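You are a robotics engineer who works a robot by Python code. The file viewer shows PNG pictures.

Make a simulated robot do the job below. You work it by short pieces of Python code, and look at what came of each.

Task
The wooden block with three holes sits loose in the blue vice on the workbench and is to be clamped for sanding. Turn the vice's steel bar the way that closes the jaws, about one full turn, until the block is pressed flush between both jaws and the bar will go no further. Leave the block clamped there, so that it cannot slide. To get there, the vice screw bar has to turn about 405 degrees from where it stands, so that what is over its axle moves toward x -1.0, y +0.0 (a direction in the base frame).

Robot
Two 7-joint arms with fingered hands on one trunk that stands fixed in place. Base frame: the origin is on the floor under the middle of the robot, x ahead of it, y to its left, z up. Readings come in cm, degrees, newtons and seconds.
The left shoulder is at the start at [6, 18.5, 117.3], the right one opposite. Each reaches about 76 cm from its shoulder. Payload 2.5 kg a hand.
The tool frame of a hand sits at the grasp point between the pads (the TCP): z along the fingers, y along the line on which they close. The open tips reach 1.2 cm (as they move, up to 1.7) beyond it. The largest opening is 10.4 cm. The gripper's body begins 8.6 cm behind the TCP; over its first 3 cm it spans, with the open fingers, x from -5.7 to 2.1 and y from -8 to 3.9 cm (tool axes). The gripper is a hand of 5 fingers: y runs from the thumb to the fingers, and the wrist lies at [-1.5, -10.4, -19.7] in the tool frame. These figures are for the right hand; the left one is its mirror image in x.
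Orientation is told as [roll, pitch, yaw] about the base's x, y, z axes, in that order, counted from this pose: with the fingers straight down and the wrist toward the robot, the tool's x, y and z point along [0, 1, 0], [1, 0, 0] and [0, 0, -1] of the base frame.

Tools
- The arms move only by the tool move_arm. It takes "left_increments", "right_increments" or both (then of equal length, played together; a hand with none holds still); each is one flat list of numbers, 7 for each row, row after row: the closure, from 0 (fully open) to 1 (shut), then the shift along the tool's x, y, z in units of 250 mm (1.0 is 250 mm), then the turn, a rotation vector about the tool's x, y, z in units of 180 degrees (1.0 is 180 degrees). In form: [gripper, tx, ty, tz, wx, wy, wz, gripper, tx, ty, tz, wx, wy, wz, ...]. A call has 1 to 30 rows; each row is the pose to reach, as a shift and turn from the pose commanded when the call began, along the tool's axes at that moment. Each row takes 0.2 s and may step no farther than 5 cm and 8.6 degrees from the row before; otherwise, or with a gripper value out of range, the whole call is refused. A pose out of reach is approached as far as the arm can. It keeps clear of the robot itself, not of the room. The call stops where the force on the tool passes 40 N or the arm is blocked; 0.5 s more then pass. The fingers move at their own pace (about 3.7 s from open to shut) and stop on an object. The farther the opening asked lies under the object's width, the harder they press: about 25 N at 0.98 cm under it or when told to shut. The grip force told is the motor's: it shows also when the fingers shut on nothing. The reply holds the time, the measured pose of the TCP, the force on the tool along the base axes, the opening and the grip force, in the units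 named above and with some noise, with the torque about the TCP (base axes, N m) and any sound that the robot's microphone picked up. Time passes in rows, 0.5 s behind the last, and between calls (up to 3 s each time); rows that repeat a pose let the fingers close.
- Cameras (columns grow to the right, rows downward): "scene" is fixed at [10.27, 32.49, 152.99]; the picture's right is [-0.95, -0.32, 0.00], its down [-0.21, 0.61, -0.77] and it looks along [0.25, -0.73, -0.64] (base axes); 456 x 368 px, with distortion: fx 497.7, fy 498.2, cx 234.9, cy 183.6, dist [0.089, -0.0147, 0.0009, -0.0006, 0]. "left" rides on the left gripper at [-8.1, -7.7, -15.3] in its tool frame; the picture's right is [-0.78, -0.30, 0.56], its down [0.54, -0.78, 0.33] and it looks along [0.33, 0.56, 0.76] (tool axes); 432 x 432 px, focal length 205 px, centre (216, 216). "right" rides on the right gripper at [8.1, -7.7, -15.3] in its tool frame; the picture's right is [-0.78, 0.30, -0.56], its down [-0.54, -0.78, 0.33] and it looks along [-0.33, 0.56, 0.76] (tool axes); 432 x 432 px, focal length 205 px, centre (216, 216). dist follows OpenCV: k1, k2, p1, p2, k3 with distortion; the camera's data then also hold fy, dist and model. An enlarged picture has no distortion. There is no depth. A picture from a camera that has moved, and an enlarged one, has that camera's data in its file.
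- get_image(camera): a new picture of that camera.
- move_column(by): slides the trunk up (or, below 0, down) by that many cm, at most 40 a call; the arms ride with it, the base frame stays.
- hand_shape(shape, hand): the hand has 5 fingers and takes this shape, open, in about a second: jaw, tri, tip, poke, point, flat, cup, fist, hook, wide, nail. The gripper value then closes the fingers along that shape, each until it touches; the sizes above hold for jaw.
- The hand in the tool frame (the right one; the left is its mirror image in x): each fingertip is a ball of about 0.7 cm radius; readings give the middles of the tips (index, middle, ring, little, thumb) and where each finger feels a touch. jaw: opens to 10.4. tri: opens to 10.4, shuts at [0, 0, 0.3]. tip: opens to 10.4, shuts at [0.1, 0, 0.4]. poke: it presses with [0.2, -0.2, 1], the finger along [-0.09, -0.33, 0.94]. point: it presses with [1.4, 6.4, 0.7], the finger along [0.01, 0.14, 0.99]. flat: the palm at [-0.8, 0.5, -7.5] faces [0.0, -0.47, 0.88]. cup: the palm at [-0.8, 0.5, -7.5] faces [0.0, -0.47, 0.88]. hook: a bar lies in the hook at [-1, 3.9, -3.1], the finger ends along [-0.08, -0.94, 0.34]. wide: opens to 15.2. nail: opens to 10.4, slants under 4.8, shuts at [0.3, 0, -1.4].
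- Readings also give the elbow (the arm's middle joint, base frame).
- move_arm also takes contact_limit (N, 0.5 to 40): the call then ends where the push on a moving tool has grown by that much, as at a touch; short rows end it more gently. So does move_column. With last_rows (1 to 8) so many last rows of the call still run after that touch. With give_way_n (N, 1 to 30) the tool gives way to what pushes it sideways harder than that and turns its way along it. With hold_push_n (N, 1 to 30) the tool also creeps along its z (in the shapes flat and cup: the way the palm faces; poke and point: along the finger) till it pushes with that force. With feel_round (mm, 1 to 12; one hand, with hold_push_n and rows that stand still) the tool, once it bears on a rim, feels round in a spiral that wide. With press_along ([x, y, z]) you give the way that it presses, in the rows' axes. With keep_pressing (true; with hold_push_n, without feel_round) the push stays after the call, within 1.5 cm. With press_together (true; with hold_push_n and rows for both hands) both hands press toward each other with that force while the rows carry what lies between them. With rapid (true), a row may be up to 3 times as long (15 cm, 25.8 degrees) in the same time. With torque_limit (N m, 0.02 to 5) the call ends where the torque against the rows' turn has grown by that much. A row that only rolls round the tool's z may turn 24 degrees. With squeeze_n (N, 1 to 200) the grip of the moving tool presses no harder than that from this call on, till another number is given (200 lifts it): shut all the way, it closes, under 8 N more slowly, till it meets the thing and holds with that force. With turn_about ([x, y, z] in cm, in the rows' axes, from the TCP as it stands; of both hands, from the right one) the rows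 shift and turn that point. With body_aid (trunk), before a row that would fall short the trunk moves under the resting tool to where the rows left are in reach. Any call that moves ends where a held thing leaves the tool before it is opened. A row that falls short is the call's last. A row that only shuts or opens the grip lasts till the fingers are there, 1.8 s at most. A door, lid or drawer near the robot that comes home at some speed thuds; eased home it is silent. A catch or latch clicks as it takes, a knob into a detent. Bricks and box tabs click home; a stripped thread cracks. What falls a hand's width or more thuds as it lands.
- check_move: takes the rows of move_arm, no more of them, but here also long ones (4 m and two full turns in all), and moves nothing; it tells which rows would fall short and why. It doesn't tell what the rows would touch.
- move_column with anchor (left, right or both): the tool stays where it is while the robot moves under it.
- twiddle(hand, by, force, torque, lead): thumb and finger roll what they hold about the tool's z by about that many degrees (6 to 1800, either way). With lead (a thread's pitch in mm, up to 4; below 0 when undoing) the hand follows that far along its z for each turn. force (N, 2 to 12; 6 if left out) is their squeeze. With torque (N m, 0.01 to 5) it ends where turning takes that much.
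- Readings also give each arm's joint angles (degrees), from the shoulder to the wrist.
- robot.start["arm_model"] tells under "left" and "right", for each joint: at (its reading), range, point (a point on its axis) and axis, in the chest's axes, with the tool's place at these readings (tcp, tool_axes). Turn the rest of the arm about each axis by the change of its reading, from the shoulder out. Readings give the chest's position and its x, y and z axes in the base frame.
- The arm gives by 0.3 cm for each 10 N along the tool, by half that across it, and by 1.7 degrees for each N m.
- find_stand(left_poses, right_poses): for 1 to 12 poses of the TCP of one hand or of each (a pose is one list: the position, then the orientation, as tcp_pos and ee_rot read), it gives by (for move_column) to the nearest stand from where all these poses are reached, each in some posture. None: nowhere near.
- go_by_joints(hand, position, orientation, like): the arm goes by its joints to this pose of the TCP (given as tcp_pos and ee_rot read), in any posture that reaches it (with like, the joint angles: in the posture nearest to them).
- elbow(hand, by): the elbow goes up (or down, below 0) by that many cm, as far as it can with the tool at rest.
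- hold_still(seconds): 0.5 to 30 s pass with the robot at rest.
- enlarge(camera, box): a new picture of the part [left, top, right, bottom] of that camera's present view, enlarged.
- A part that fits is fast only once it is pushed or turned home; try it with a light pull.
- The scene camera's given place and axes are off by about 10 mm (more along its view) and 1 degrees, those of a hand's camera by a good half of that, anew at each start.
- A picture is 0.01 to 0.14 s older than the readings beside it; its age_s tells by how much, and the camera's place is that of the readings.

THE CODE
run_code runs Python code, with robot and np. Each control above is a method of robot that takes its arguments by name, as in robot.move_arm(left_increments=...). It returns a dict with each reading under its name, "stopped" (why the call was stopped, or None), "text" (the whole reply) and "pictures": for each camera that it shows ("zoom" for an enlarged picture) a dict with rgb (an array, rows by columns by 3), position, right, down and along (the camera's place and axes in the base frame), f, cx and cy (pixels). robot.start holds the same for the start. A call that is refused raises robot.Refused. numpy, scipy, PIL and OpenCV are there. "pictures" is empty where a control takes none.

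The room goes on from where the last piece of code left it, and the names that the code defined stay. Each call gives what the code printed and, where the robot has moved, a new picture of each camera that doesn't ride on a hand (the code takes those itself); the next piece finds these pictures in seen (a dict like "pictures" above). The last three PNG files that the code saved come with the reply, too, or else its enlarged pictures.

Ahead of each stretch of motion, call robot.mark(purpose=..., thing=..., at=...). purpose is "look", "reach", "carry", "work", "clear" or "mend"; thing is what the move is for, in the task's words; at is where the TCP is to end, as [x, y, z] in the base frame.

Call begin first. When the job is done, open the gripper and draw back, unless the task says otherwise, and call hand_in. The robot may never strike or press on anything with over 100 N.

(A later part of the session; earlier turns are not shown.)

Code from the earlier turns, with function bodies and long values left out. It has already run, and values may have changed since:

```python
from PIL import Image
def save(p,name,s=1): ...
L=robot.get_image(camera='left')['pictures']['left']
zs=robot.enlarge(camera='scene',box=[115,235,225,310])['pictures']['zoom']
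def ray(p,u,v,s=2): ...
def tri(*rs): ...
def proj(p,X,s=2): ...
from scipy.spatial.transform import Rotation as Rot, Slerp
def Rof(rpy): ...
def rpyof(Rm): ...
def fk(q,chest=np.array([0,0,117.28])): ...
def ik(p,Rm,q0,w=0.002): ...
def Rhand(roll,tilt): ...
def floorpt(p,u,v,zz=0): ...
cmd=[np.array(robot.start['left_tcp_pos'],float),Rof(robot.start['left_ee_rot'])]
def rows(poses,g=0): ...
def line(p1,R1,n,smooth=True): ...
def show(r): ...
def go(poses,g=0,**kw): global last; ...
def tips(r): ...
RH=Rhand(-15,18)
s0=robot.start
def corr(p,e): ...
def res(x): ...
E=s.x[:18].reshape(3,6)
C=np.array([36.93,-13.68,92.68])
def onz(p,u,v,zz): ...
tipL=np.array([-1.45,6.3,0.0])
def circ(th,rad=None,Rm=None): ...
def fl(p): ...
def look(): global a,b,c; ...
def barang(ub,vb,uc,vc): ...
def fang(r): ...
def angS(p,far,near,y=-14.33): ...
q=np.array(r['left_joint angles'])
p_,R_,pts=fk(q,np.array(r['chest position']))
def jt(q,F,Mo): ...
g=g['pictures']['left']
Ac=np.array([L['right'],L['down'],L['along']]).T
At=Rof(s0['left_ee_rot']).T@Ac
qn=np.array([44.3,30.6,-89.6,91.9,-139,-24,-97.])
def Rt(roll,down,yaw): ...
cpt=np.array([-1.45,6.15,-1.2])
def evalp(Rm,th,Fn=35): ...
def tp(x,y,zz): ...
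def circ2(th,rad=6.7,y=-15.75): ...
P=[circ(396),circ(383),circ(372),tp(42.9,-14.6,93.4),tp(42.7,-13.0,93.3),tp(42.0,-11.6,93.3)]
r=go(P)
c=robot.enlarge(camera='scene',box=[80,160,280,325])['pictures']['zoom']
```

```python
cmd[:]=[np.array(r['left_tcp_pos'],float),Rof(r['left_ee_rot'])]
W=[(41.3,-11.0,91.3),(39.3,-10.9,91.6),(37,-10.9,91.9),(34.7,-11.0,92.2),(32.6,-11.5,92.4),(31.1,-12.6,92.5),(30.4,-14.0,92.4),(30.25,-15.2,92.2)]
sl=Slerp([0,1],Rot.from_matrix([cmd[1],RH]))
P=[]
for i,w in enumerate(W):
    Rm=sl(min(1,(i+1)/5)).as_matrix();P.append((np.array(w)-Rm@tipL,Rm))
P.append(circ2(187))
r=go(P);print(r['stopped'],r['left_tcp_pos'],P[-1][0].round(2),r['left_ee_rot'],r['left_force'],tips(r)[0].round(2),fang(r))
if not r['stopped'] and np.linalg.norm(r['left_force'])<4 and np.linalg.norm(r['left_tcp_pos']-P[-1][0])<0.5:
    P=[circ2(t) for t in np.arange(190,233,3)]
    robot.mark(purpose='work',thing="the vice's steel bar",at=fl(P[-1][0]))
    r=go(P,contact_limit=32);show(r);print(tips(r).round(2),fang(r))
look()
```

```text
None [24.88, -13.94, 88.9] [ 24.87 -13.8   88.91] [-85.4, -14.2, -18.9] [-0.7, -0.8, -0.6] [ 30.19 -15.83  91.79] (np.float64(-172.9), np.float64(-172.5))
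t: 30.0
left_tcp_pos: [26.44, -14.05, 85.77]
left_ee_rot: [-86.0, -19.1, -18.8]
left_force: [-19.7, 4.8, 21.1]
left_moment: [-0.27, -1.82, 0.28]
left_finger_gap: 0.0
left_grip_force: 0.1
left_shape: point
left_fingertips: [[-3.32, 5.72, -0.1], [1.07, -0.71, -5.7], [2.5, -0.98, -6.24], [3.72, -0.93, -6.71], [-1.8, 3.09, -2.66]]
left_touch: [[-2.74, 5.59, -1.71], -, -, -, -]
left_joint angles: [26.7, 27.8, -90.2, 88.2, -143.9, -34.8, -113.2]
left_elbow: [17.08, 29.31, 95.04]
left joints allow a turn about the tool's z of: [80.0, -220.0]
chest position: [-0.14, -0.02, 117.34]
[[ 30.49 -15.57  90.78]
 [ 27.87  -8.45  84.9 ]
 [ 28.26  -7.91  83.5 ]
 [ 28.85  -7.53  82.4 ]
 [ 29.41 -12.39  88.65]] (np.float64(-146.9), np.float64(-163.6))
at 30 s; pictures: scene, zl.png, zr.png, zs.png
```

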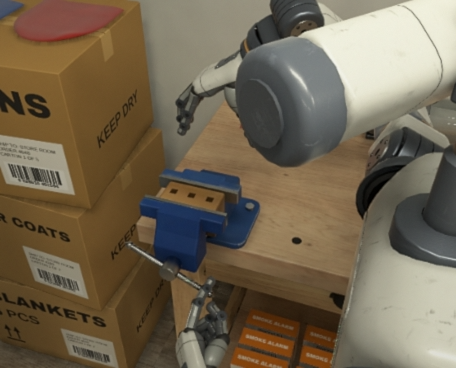

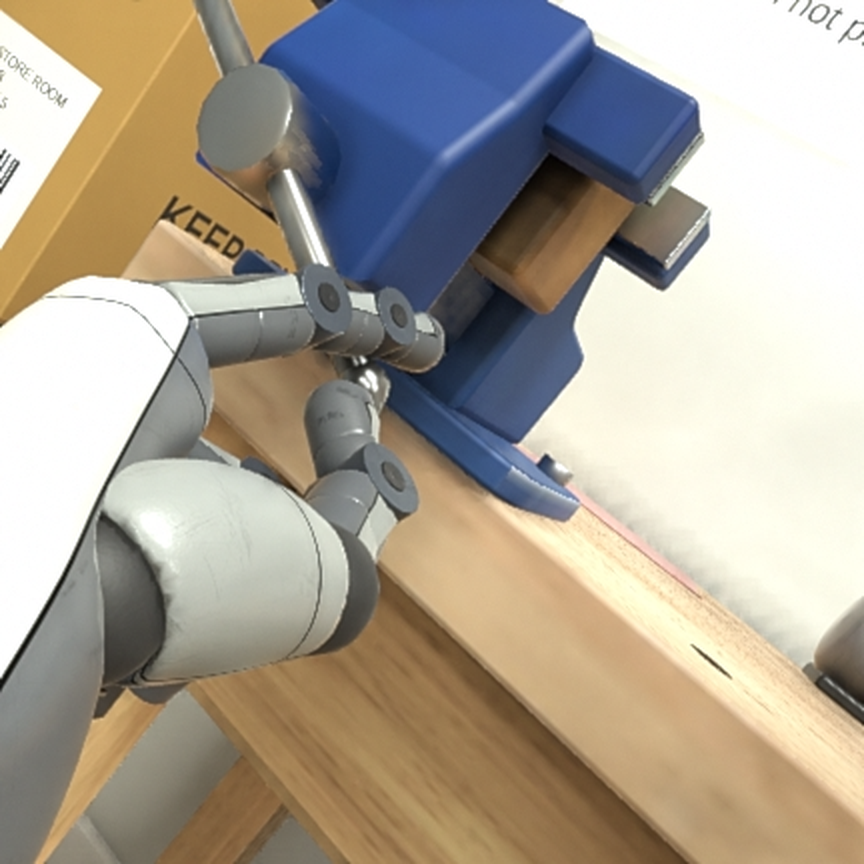

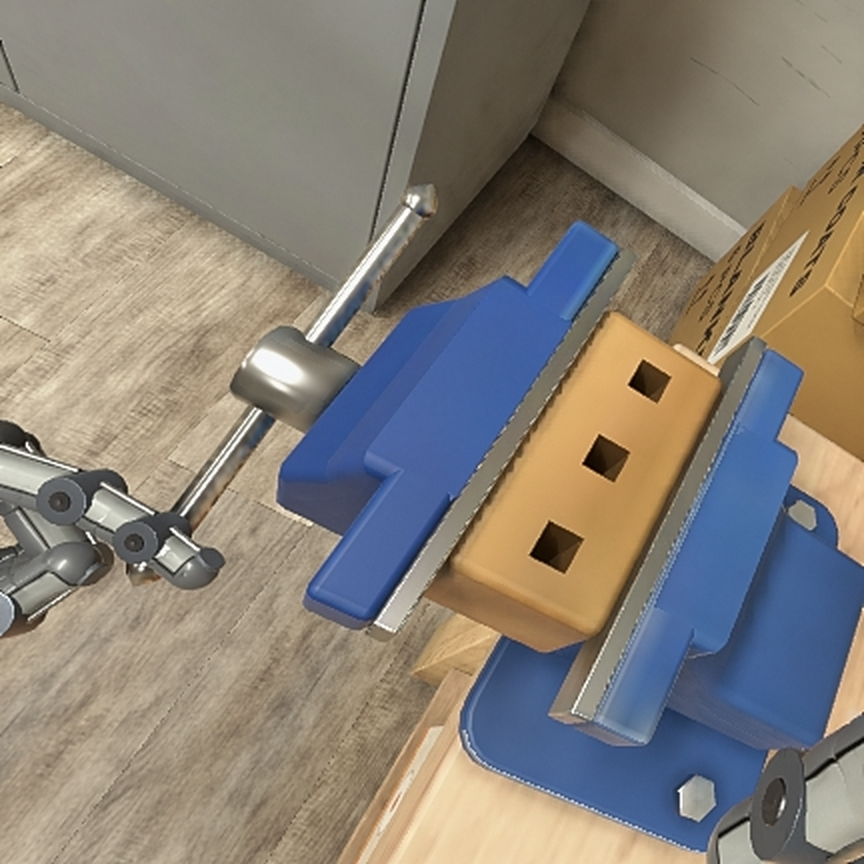

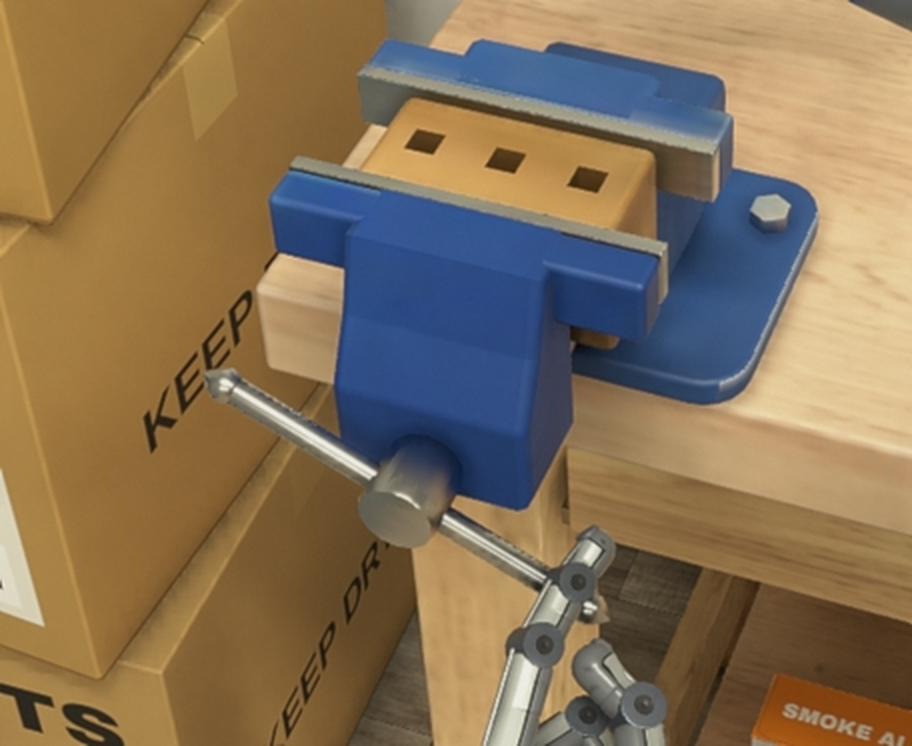

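```python
import cv2
box=[112,228,182,286]
b0=robot.enlarge(camera='scene',box=box)['pictures']['zoom']
d=np.array([0.25,-0.08,-0.965])
P=[(cmd[0]+d*0.1*i,RH) for i in range(1,13)]
robot.mark(purpose='work',thing="the vice's steel bar",at=fl(P[-1][0]))
cmd_before=[cmd[0].copy(),cmd[1].copy()]
r=go(P,contact_limit=8);show(r);print(tips(r).round(2),fang(r))
b1=robot.enlarge(camera='scene',box=box)['pictures']['zoom']
look()
Image.fromarray(np.hstack([b0['rgb'],b1['rgb']])).resize((1368,560),Image.LANCZOS).save('cmp.png')
```

```text
t: 33.1
left_tcp_pos: [26.44, -14.24, 86.18]
left_ee_rot: [-87.2, -24.2, -17.9]
left_force: [-13.8, 10.2, 19.6]
left_moment: [-0.45, -1.45, 0.48]
left_finger_gap: 0.0
left_grip_force: 0.1
left_shape: point
left_fingertips: [[-2.2, 5.9, 0.09], [1.07, -0.71, -5.7], [2.5, -0.98, -6.24], [3.72, -0.93, -6.71], [-1.8, 3.09, -2.66]]
left_touch: [[-1.73, 5.86, -1.48], -, -, -, -]
left_joint angles: [26.4, 26.4, -90.2, 85.5, -145.9, -39.7, -114.9]
left_elbow: [16.95, 28.8, 95.2]
left joints allow a turn about the tool's z of: [80.0, -230.0]
chest position: [-0.26, 0.12, 117.26]
stopped in row 12 (left hand): the force on the tool changed by as much as was asked; the commanded pose now lies on the row's line, as far along as the tool got
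[[ 30.64 -15.81  90.6 ]
 [ 27.9   -8.67  85.17]
 [ 28.4   -8.19  83.78]
 [ 29.07  -7.86  82.71]
 [ 29.16 -12.42  89.21]] (np.float64(-155.2), np.float64(-161.7))
at 33 s; pictures: scene, zr.png, zs.png, cmp.png
```

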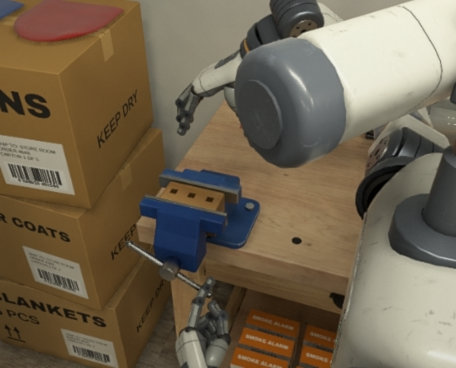

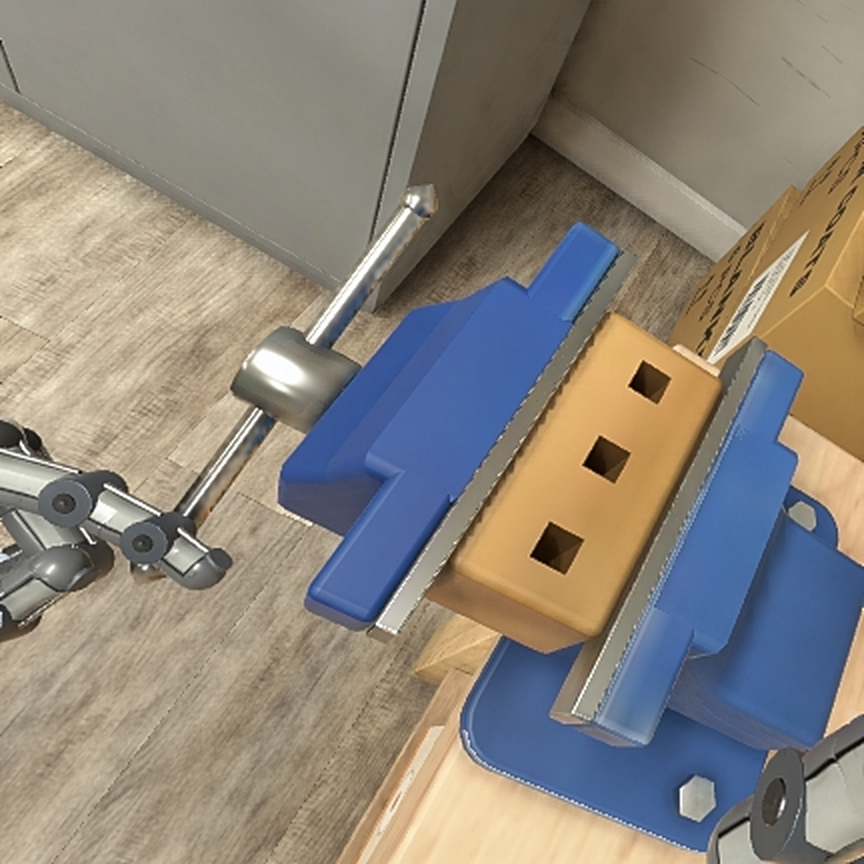

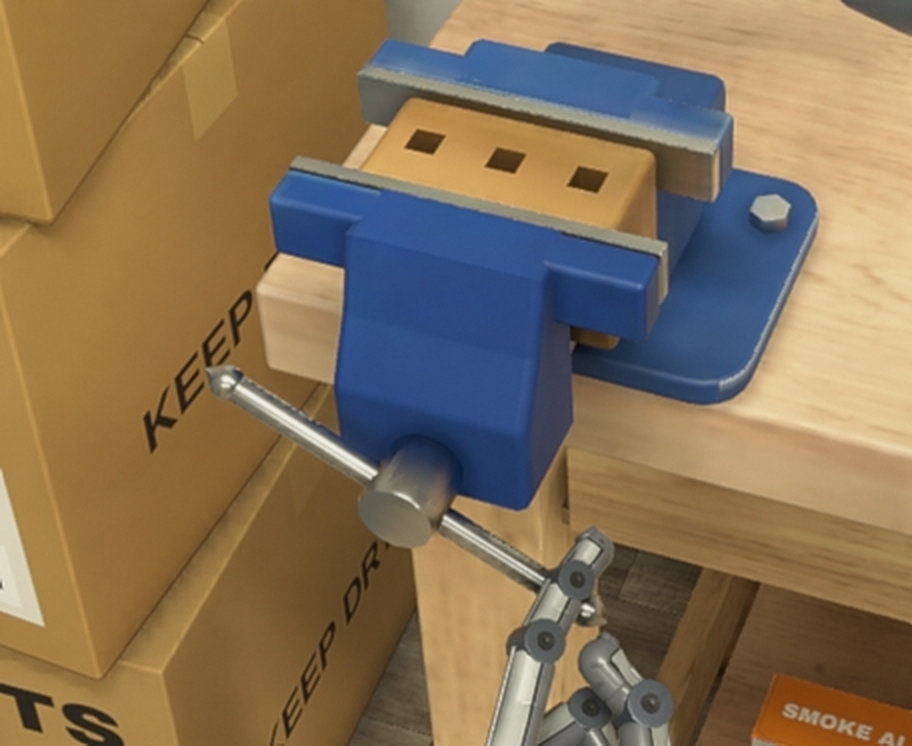

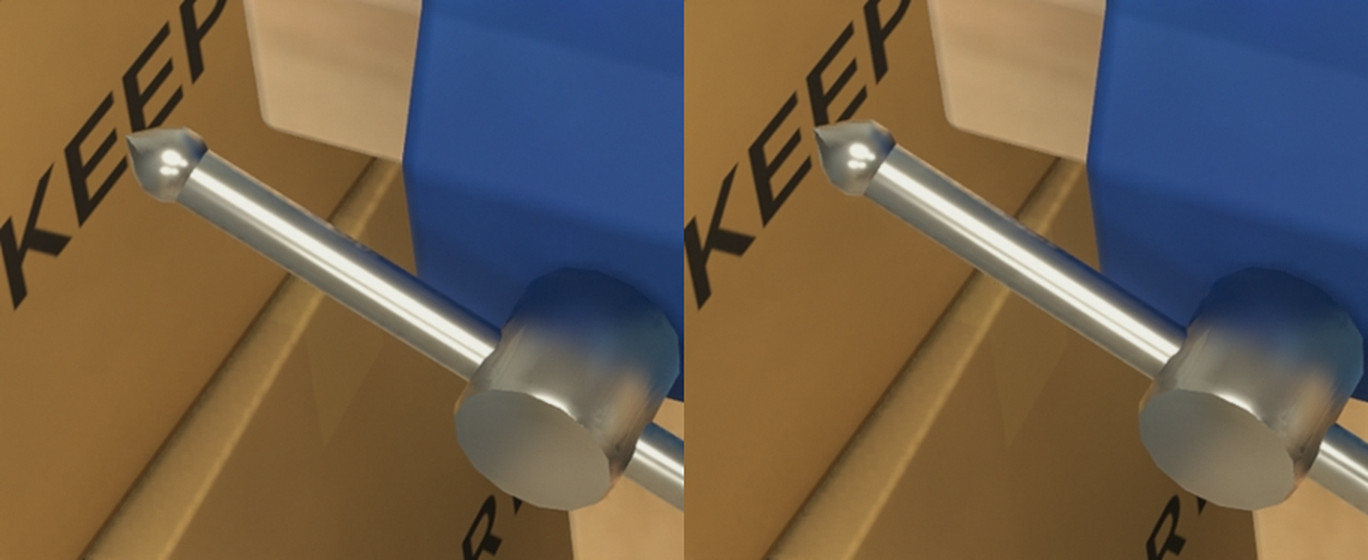

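```python
cmd[:]=[np.array([27.19,-14.5,85.1]),Rof([-86.3,-20.2,-18.3])]
RG=Rhand(-9,0);pg=np.array([C[0],-9.3,C[2]])
# reach test of the whole twist first
print(robot.check_move(left_increments=rows([(pg,RG),(np.array([C[0],-17,C[2]]),RG)]+[(np.array([C[0],-17,C[2]]),Rhand(-a_,0)) for a_ in (25,40,55,70)]))['text'])
W=[(26.7,-14.3,86.1),(26.0,-14.0,87.5),(25.5,-13.3,88.8),(25.5,-11.9,89.7),(26.3,-10.2,90.4),(28.2,-8.9,91.0),(30.8,-8.5,91.6),(33.5,-8.6,92.2),(35.7,-8.9,92.55),tuple(pg)]
sl=Slerp([0,1],Rot.from_matrix([cmd[1],RG]))
P=[(np.array(w),sl(s_).as_matrix()) for w,s_ in zip(W,[0,0,0.03,0.1,0.22,0.4,0.6,0.78,0.92,1])]
robot.mark(purpose='reach',thing="the vice's steel bar",at=fl(pg))
r=go(P);print(r['stopped'],r['left_tcp_pos'],r['left_ee_rot'],rpyof(RG).round(1),r['left_force'])
if not r['stopped'] and r['left_tcp_pos'][1]>-10.2:
    r=robot.hand_shape(shape='wide',hand='left');show(r);print(tips(r).round(2))
look()
```

```text
every row is in reach
left fingertips at the last pose, as now bent (base frame): [[36.6, -17.0, 98.8], [37.4, -11.2, 91.5], [38.7, -10.6, 90.7], [39.8, -10.2, 90.3], [36.1, -14.2, 96.1]]
None [36.78, -9.21, 92.43] [-90.0, -8.9, -0.4] [-90.  -9.   0.] [0.6, -0.1, 0.0]
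t: 36.5
left_tcp_pos: [36.75, -9.21, 92.41]
left_ee_rot: [-90.0, -8.9, -0.3]
left_force: [0.2, 0.1, 0.1]
left_moment: [0.01, 0.0, 0.05]
left_finger_gap: 12.58
left_grip_force: 0.1
left_shape: wide
left_fingertips: [[-0.61, 8.16, -1.41], [1.04, 7.6, -1.01], [2.8, 7.8, -1.32], [4.69, 6.63, -2.72], [-0.2, -8.07, -1.24]]
left_joint angles: [19.7, 35.4, -68.8, 104.0, -117.9, -18.9, -127.3]
left_elbow: [14.56, 32.54, 95.77]
chest position: [-0.04, 0.02, 117.26]
[[44.72 -7.84 94.28]
 [44.42 -8.24 92.56]
 [44.9  -7.93 90.85]
 [44.04 -6.53 88.8 ]
 [28.75 -7.93 91.36]]
at 37 s; pictures: scene, zl.png, zr.png, zs.png
```

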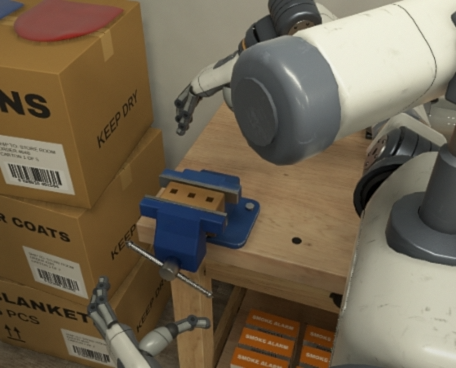

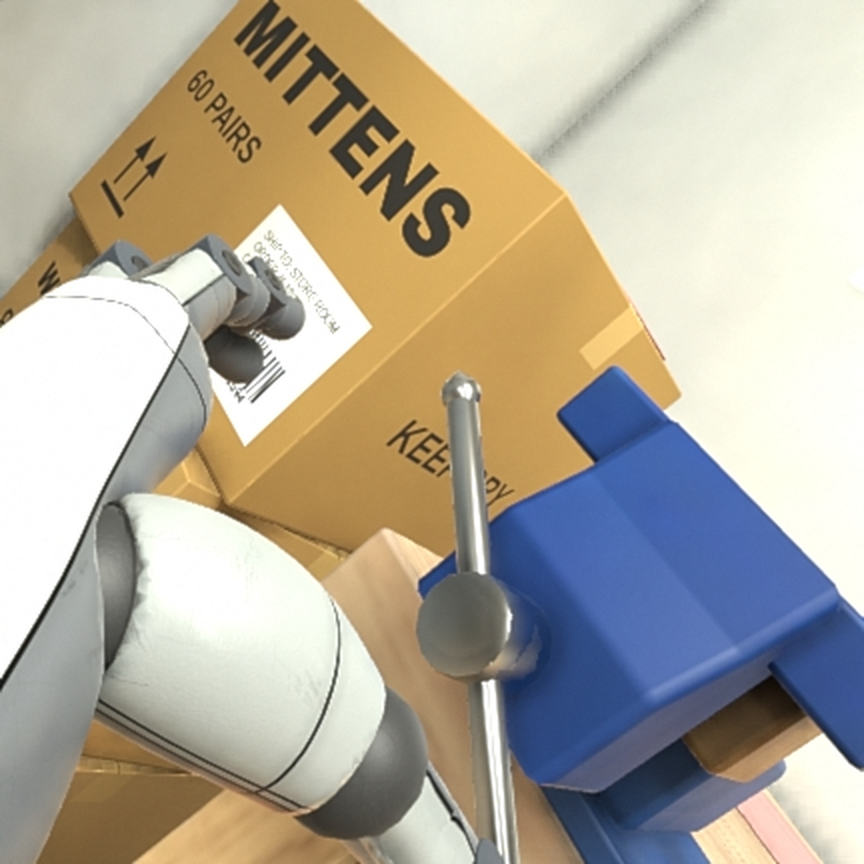

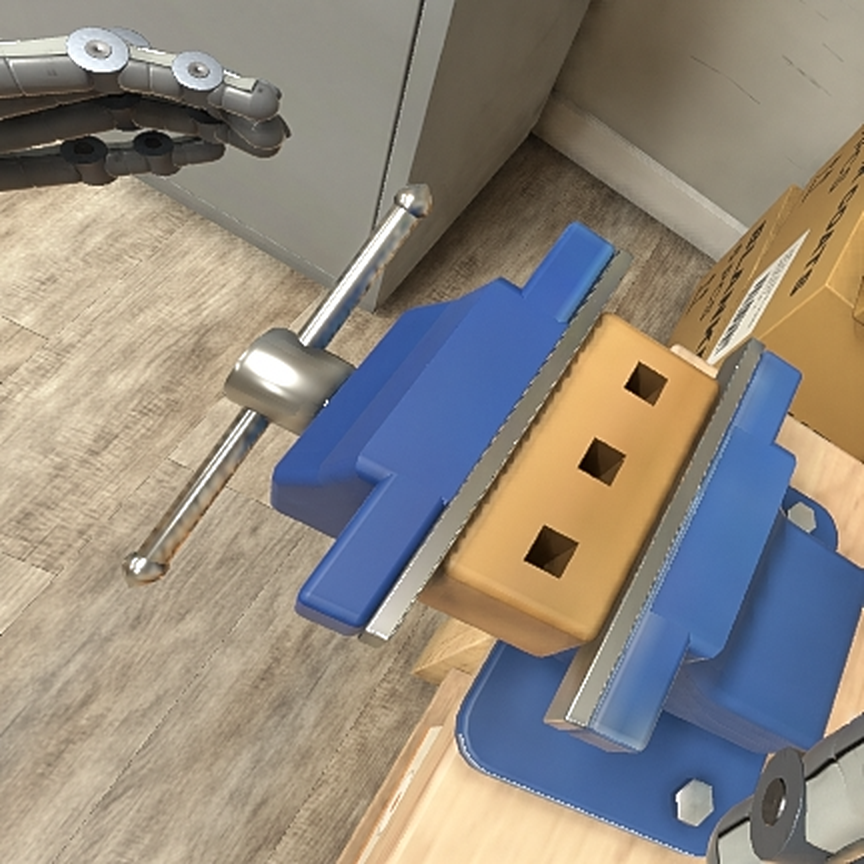

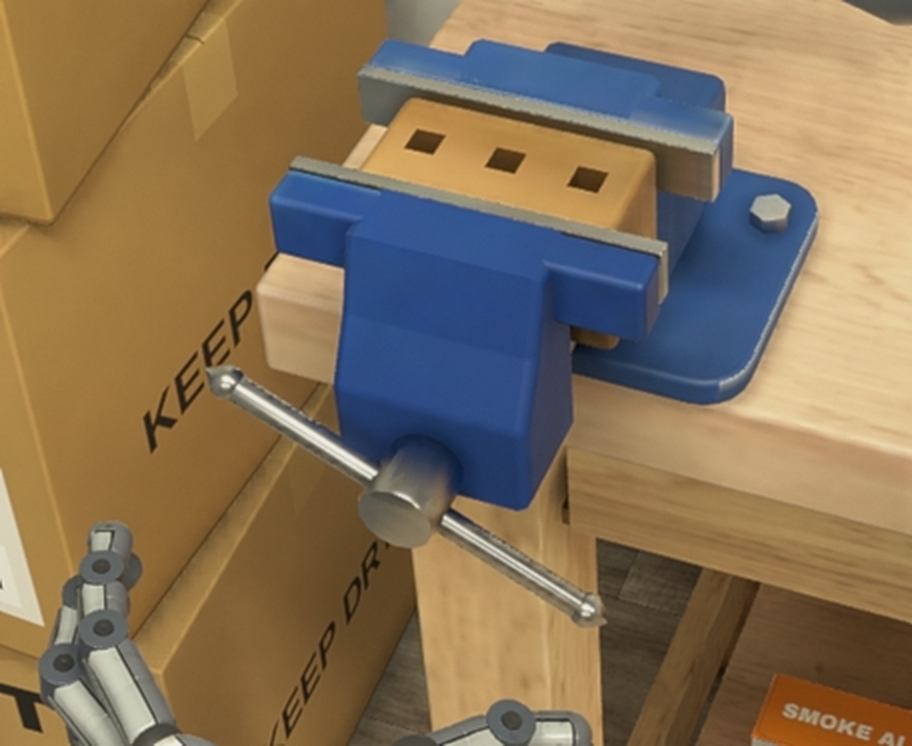

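```python
print(angS(c,(224,381),(588,609)))
zh=robot.enlarge(camera='scene',box=[75,248,225,368])['pictures']['zoom'];save(zh,'zs.png',2)
Rr=robot.get_image(camera='right')['pictures']['right'];save(Rr,'r.png',2)
Ll=robot.get_image(camera='left')['pictures']['left'];save(Ll,'l.png',2)
```

```text
(np.float64(27.2), np.float64(15.11))
at 37 s; pictures: zs.png, r.png, l.png
```

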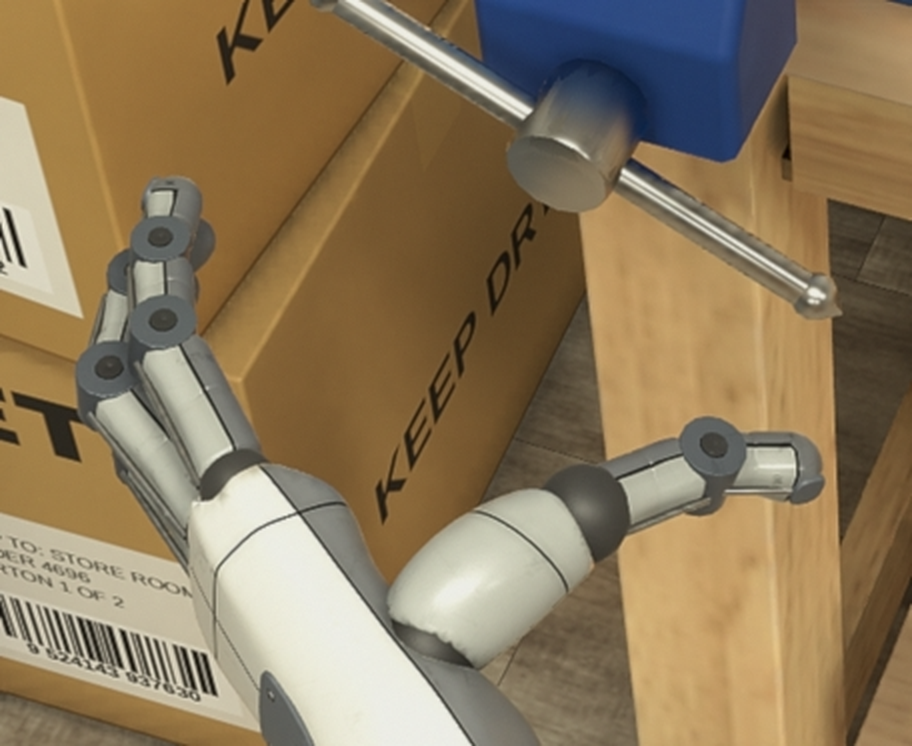

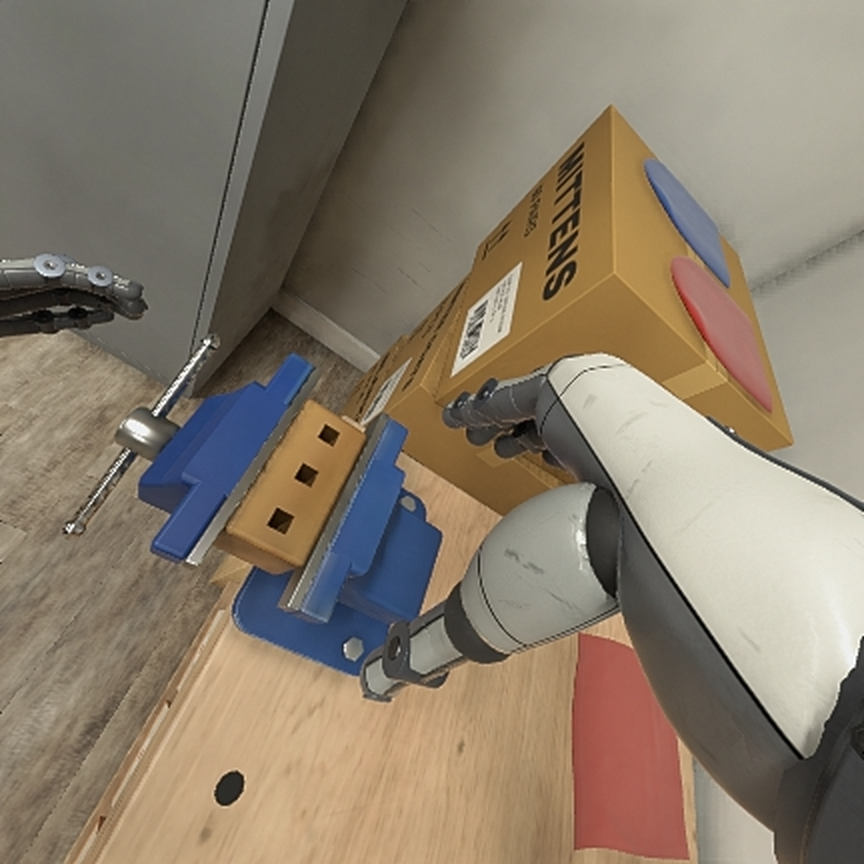

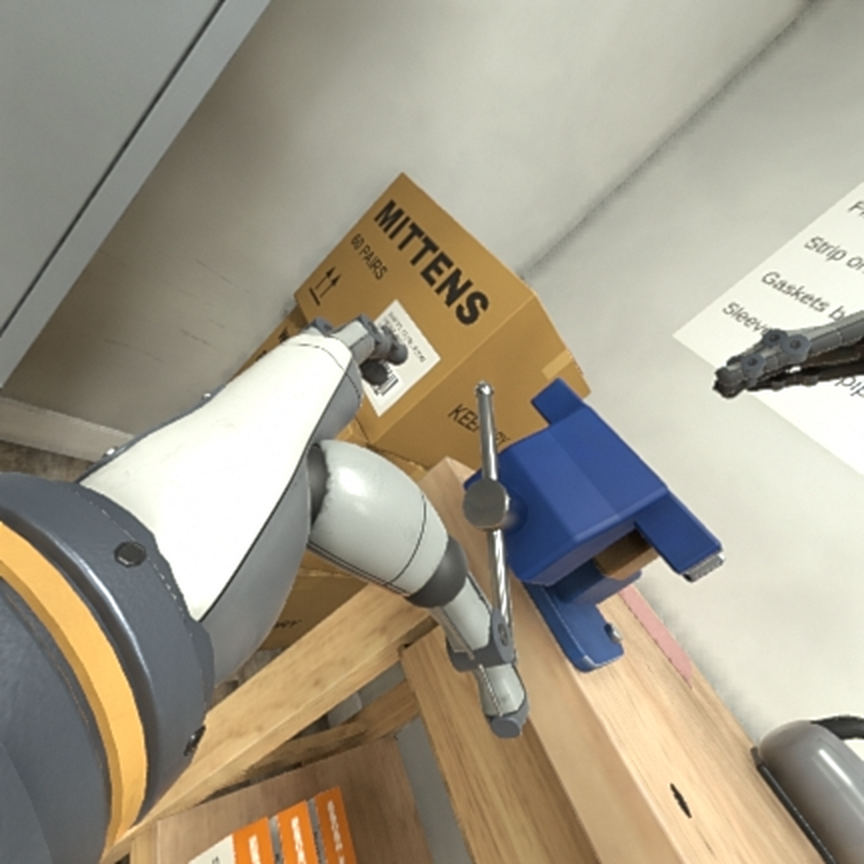

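```python
Rn=Rof(r['left_ee_rot']);pn=np.array(r['left_tcp_pos']);ch=corr(zh,E[0])
def ontool(u,v,x):
    o,d=ray(ch,u,v);o=Rn.T@(o-pn);d=Rn.T@d;return (o+d*(x-o[0])/d[0]).round(2)
for n,u,v,x in [('th tip',793,463,-0.2),('th IP',712,445,-1.1),('th MCP',582,512,-0.2),('th CMC',440,620,-0.2),('ix tip',172,205,-0.6),('DIP',160,237,-1.3),('PIP',162,320,-1.4),('MCP',235,482,-0.6)]: print(n,ontool(u,v,x))
```

```text
th tip [-0.2  -8.46 -1.22]
th IP [-1.1  -6.65 -2.15]
th MCP [-0.2  -4.44 -4.55]
th CMC [-0.2  -2.7  -8.39]
ix tip [-0.6   8.26 -1.29]
DIP [-1.3   7.76 -2.68]
PIP [-1.4   6.46 -4.78]
MCP [-0.6   3.03 -7.43]
at 37 s; pictures: none, as the robot has not moved
```

```python
cmd[:]=[np.array([36.765,-9.21,92.42]),Rof([-90,-8.9,-0.35])]
H=np.array([C[0],-14.33,C[2]]);ht=np.array([-0.35,0.9,-3.5])
def tw(a_): Rm=Rhand(-a_,0);return (H-Rm@ht,Rm)
p1,R1=tw(9)
P=[(np.array([cmd[0][0]+(p1[0]-cmd[0][0])*min(1,2.5*s_),cmd[0][1]+(p1[1]-cmd[0][1])*s_,cmd[0][2]+(p1[2]-cmd[0][2])*min(1,2.5*s_)]),R1) for s_ in (0.12,0.3,0.48,0.64,0.78,0.88,0.95,1)]
robot.mark(purpose='reach',thing="the vice's steel bar",at=fl(p1))
r=go(P);print(r['stopped'],r['left_tcp_pos'],p1.round(2),r['left_force'],r['left_moment'],r.get('left_touch'))
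if not r['stopped'] and np.linalg.norm(r['left_force'])<5:
    P=[tw(a_) for a_ in np.arange(11,46,2)]
    robot.mark(purpose='work',thing="the vice's steel bar",at=fl(P[-1][0]))
    r=go(P,torque_limit=4.0);show(r)
look()
```

```text
None [35.95, -17.89, 92.42] [ 36.1  -17.83  92.19] [-0.3, -0.4, 0.3] [0.03, 0.01, 0.04] None
t: 43.3
left_tcp_pos: [36.53, -17.7, 91.85]
left_ee_rot: [-90.6, -19.6, -0.1]
left_force: [2.0, -0.3, 2.4]
left_moment: [0.02, 2.97, 0.17]
left_finger_gap: 15.2
left_grip_force: 0.0
left_shape: wide
left_fingertips: [[-0.96, 8.08, -1.34], [1.05, 8.21, -1.29], [2.64, 8.44, -1.76], [4.59, 7.83, -3.8], [-1.04, -8.51, -1.69]]
left_touch: [[-1.54, 7.73, -3.34], -, -, -, [0.12, -6.16, -3.5]]
left_joint angles: [22.4, 17.7, -73.5, 88.4, -125.0, -25.8, -133.7]
left_elbow: [16.77, 24.8, 93.23]
left joints allow a turn about the tool's z of: [100.0, -20.0]
chest position: [0.01, 0.02, 117.26]
stopped in row 13 (left hand): the torque grew by the amount asked; the commanded pose is now the measured one
at 43 s; pictures: scene, zl.png, zr.png, zs.png
```

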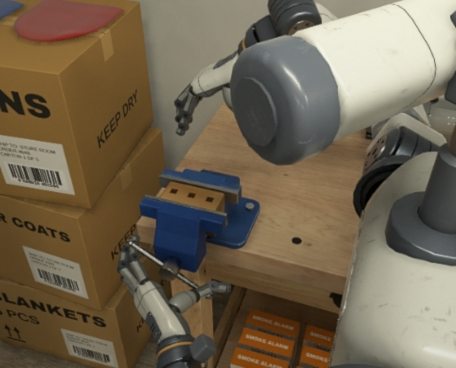

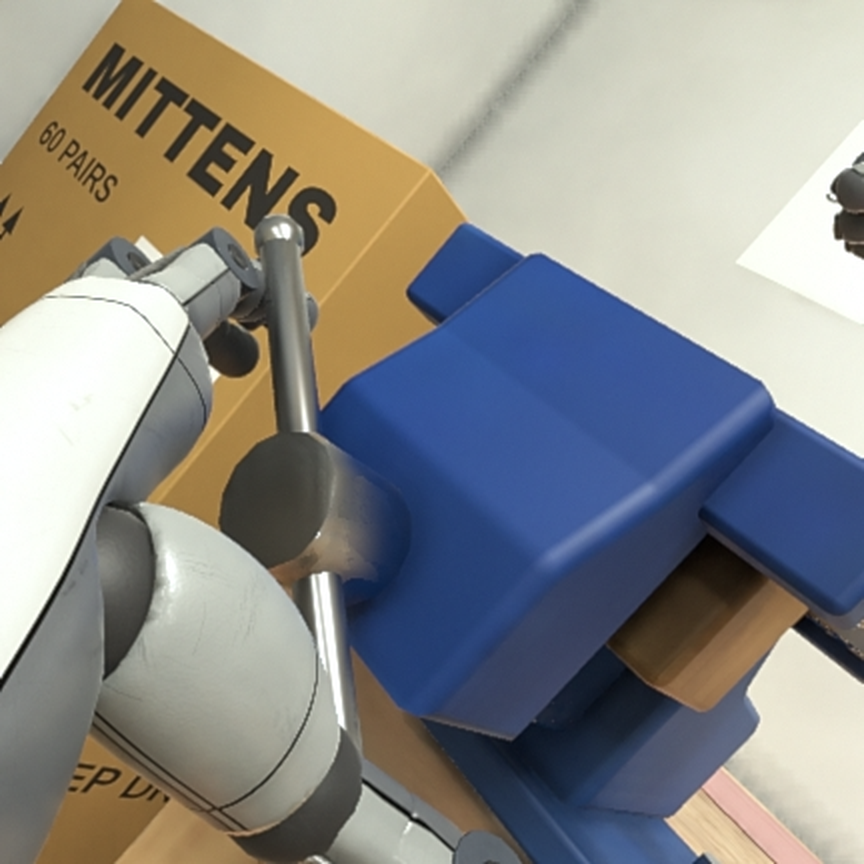

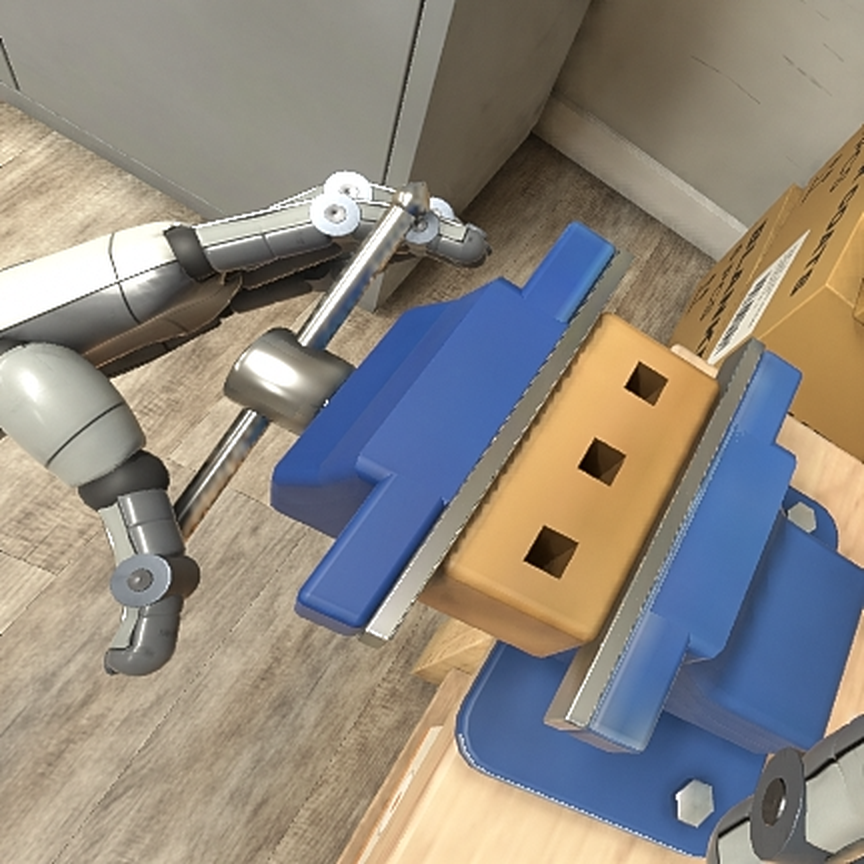

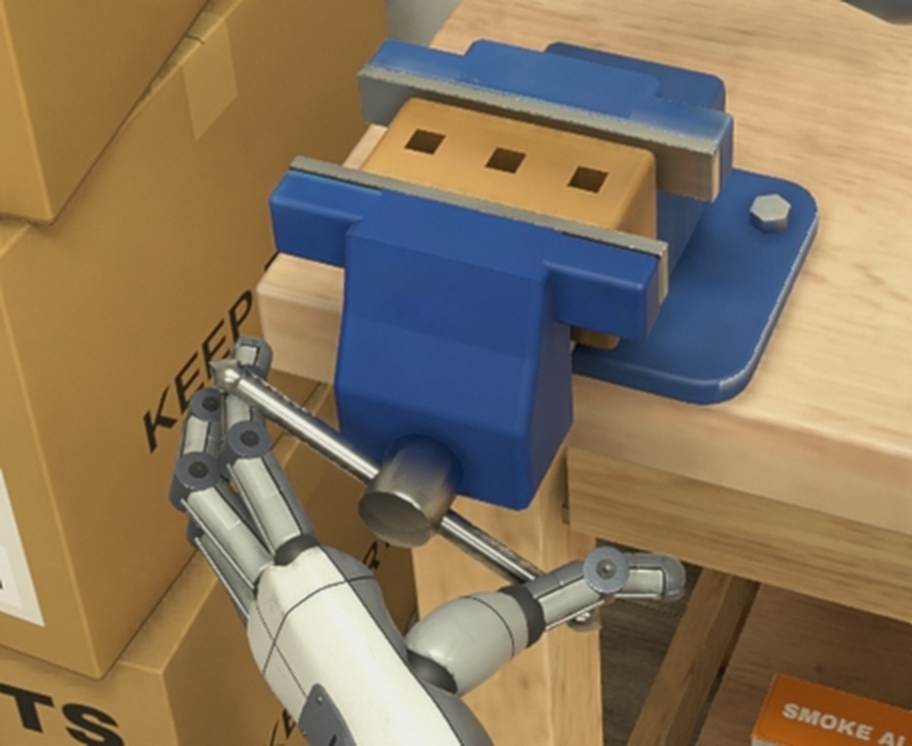

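```python
cmd[:]=[np.array(r['left_tcp_pos'],float),Rof(r['left_ee_rot'])]
P=[tw(16),tw(11.5),tw(7.5),tw(5.5)]
pb,Rb=tw(5)
P+=[(pb+np.array([0,dy,dz]),Rb) for dy,dz in [(0.5,0),(1.8,0),(3.8,0),(6.3,0),(9,0.3),(11.5,1),(13.3,1.8),(14,2.2)]]
robot.mark(purpose='clear',thing="the vice's steel bar",at=fl(P[-1][0]))
r=go(P);show(r);print(tips(r).round(1))
c=robot.enlarge(camera='scene',box=[80,160,280,325])['pictures']['zoom'];save(c,'zs.png',2)
zj2=robot.enlarge(camera='right',box=[75,165,225,315])['pictures']['zoom'];save(zj2,'zj.png',2)
zk2=robot.enlarge(camera='scene',box=[135,160,245,245])['pictures']['zoom'];save(zk2,'zk.png',2)
```

```text
t: 46.2
left_tcp_pos: [35.52, -3.84, 94.71]
left_ee_rot: [-89.9, -10.6, 0.0]
left_force: [0.6, -0.5, 0.5]
left_moment: [0.0, 0.02, -0.01]
left_finger_gap: 15.2
left_grip_force: 0.0
left_shape: wide
left_fingertips: [[-0.6, 8.17, -1.42], [1.05, 8.21, -1.29], [2.64, 8.44, -1.76], [4.59, 7.83, -3.8], [0.05, -8.43, -1.63]]
left_joint angles: [19.2, 48.0, -68.4, 112.8, -119.4, -22.4, -123.0]
left_elbow: [13.38, 37.59, 99.3]
left joints allow a turn about the tool's z of: [110.0, -360.0]
chest position: [-0.04, 0.02, 117.26]
[[43.4 -2.4 96.8]
 [43.8 -2.5 95.2]
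 [44.3 -2.1 93.7]
 [44.1 -0.  91.6]
 [27.2 -2.2 93.1]]
at 46 s; pictures: scene, zs.png, zj.png, zk.png
```

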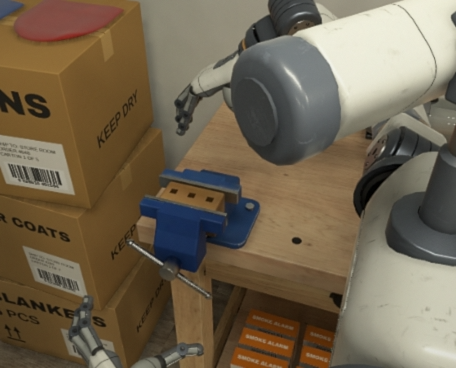

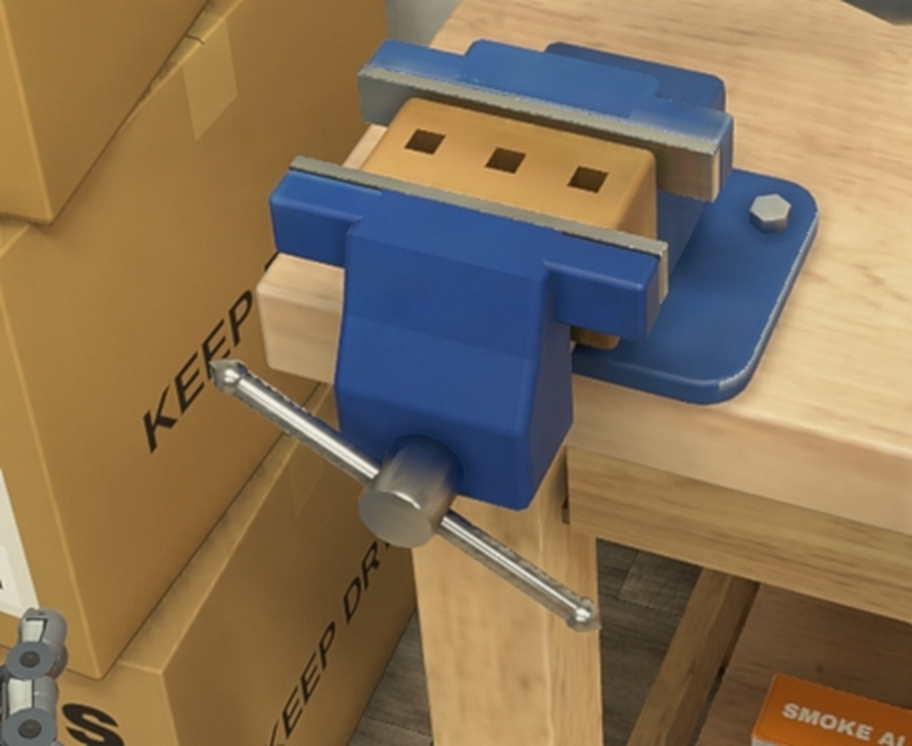

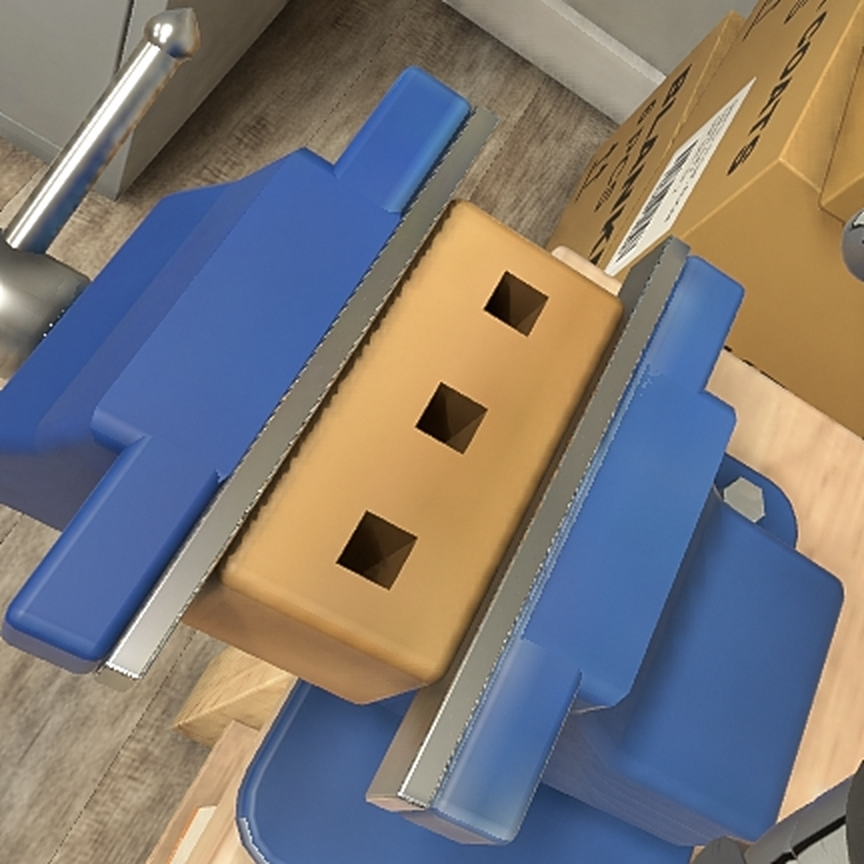

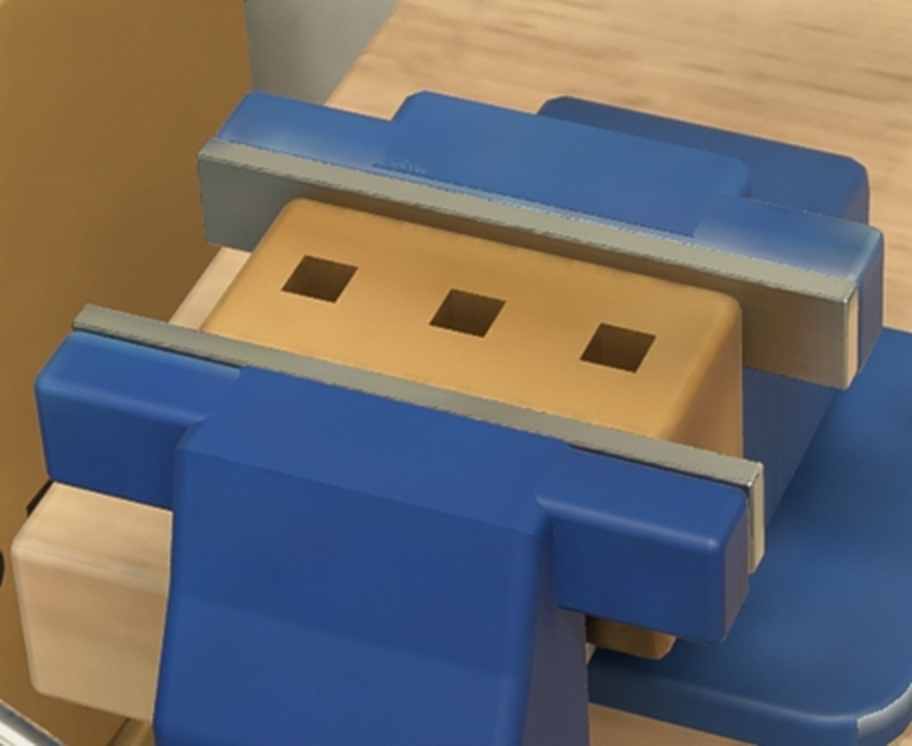

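```python
print(angS(c,(228,375),(581,613)))
print(tri(ray(corr(zj2,E[1]),139,677),ray(corr(zk2,E[0]),763,465)))
```

```text
(np.float64(30.4), np.float64(15.03))
(array([ 29.95, -21.66, 100.51]), [0.05, 0.05])
at 46 s; pictures: none, as the robot has not moved
```

Request:
hand_in()

```text
Handed in.
```

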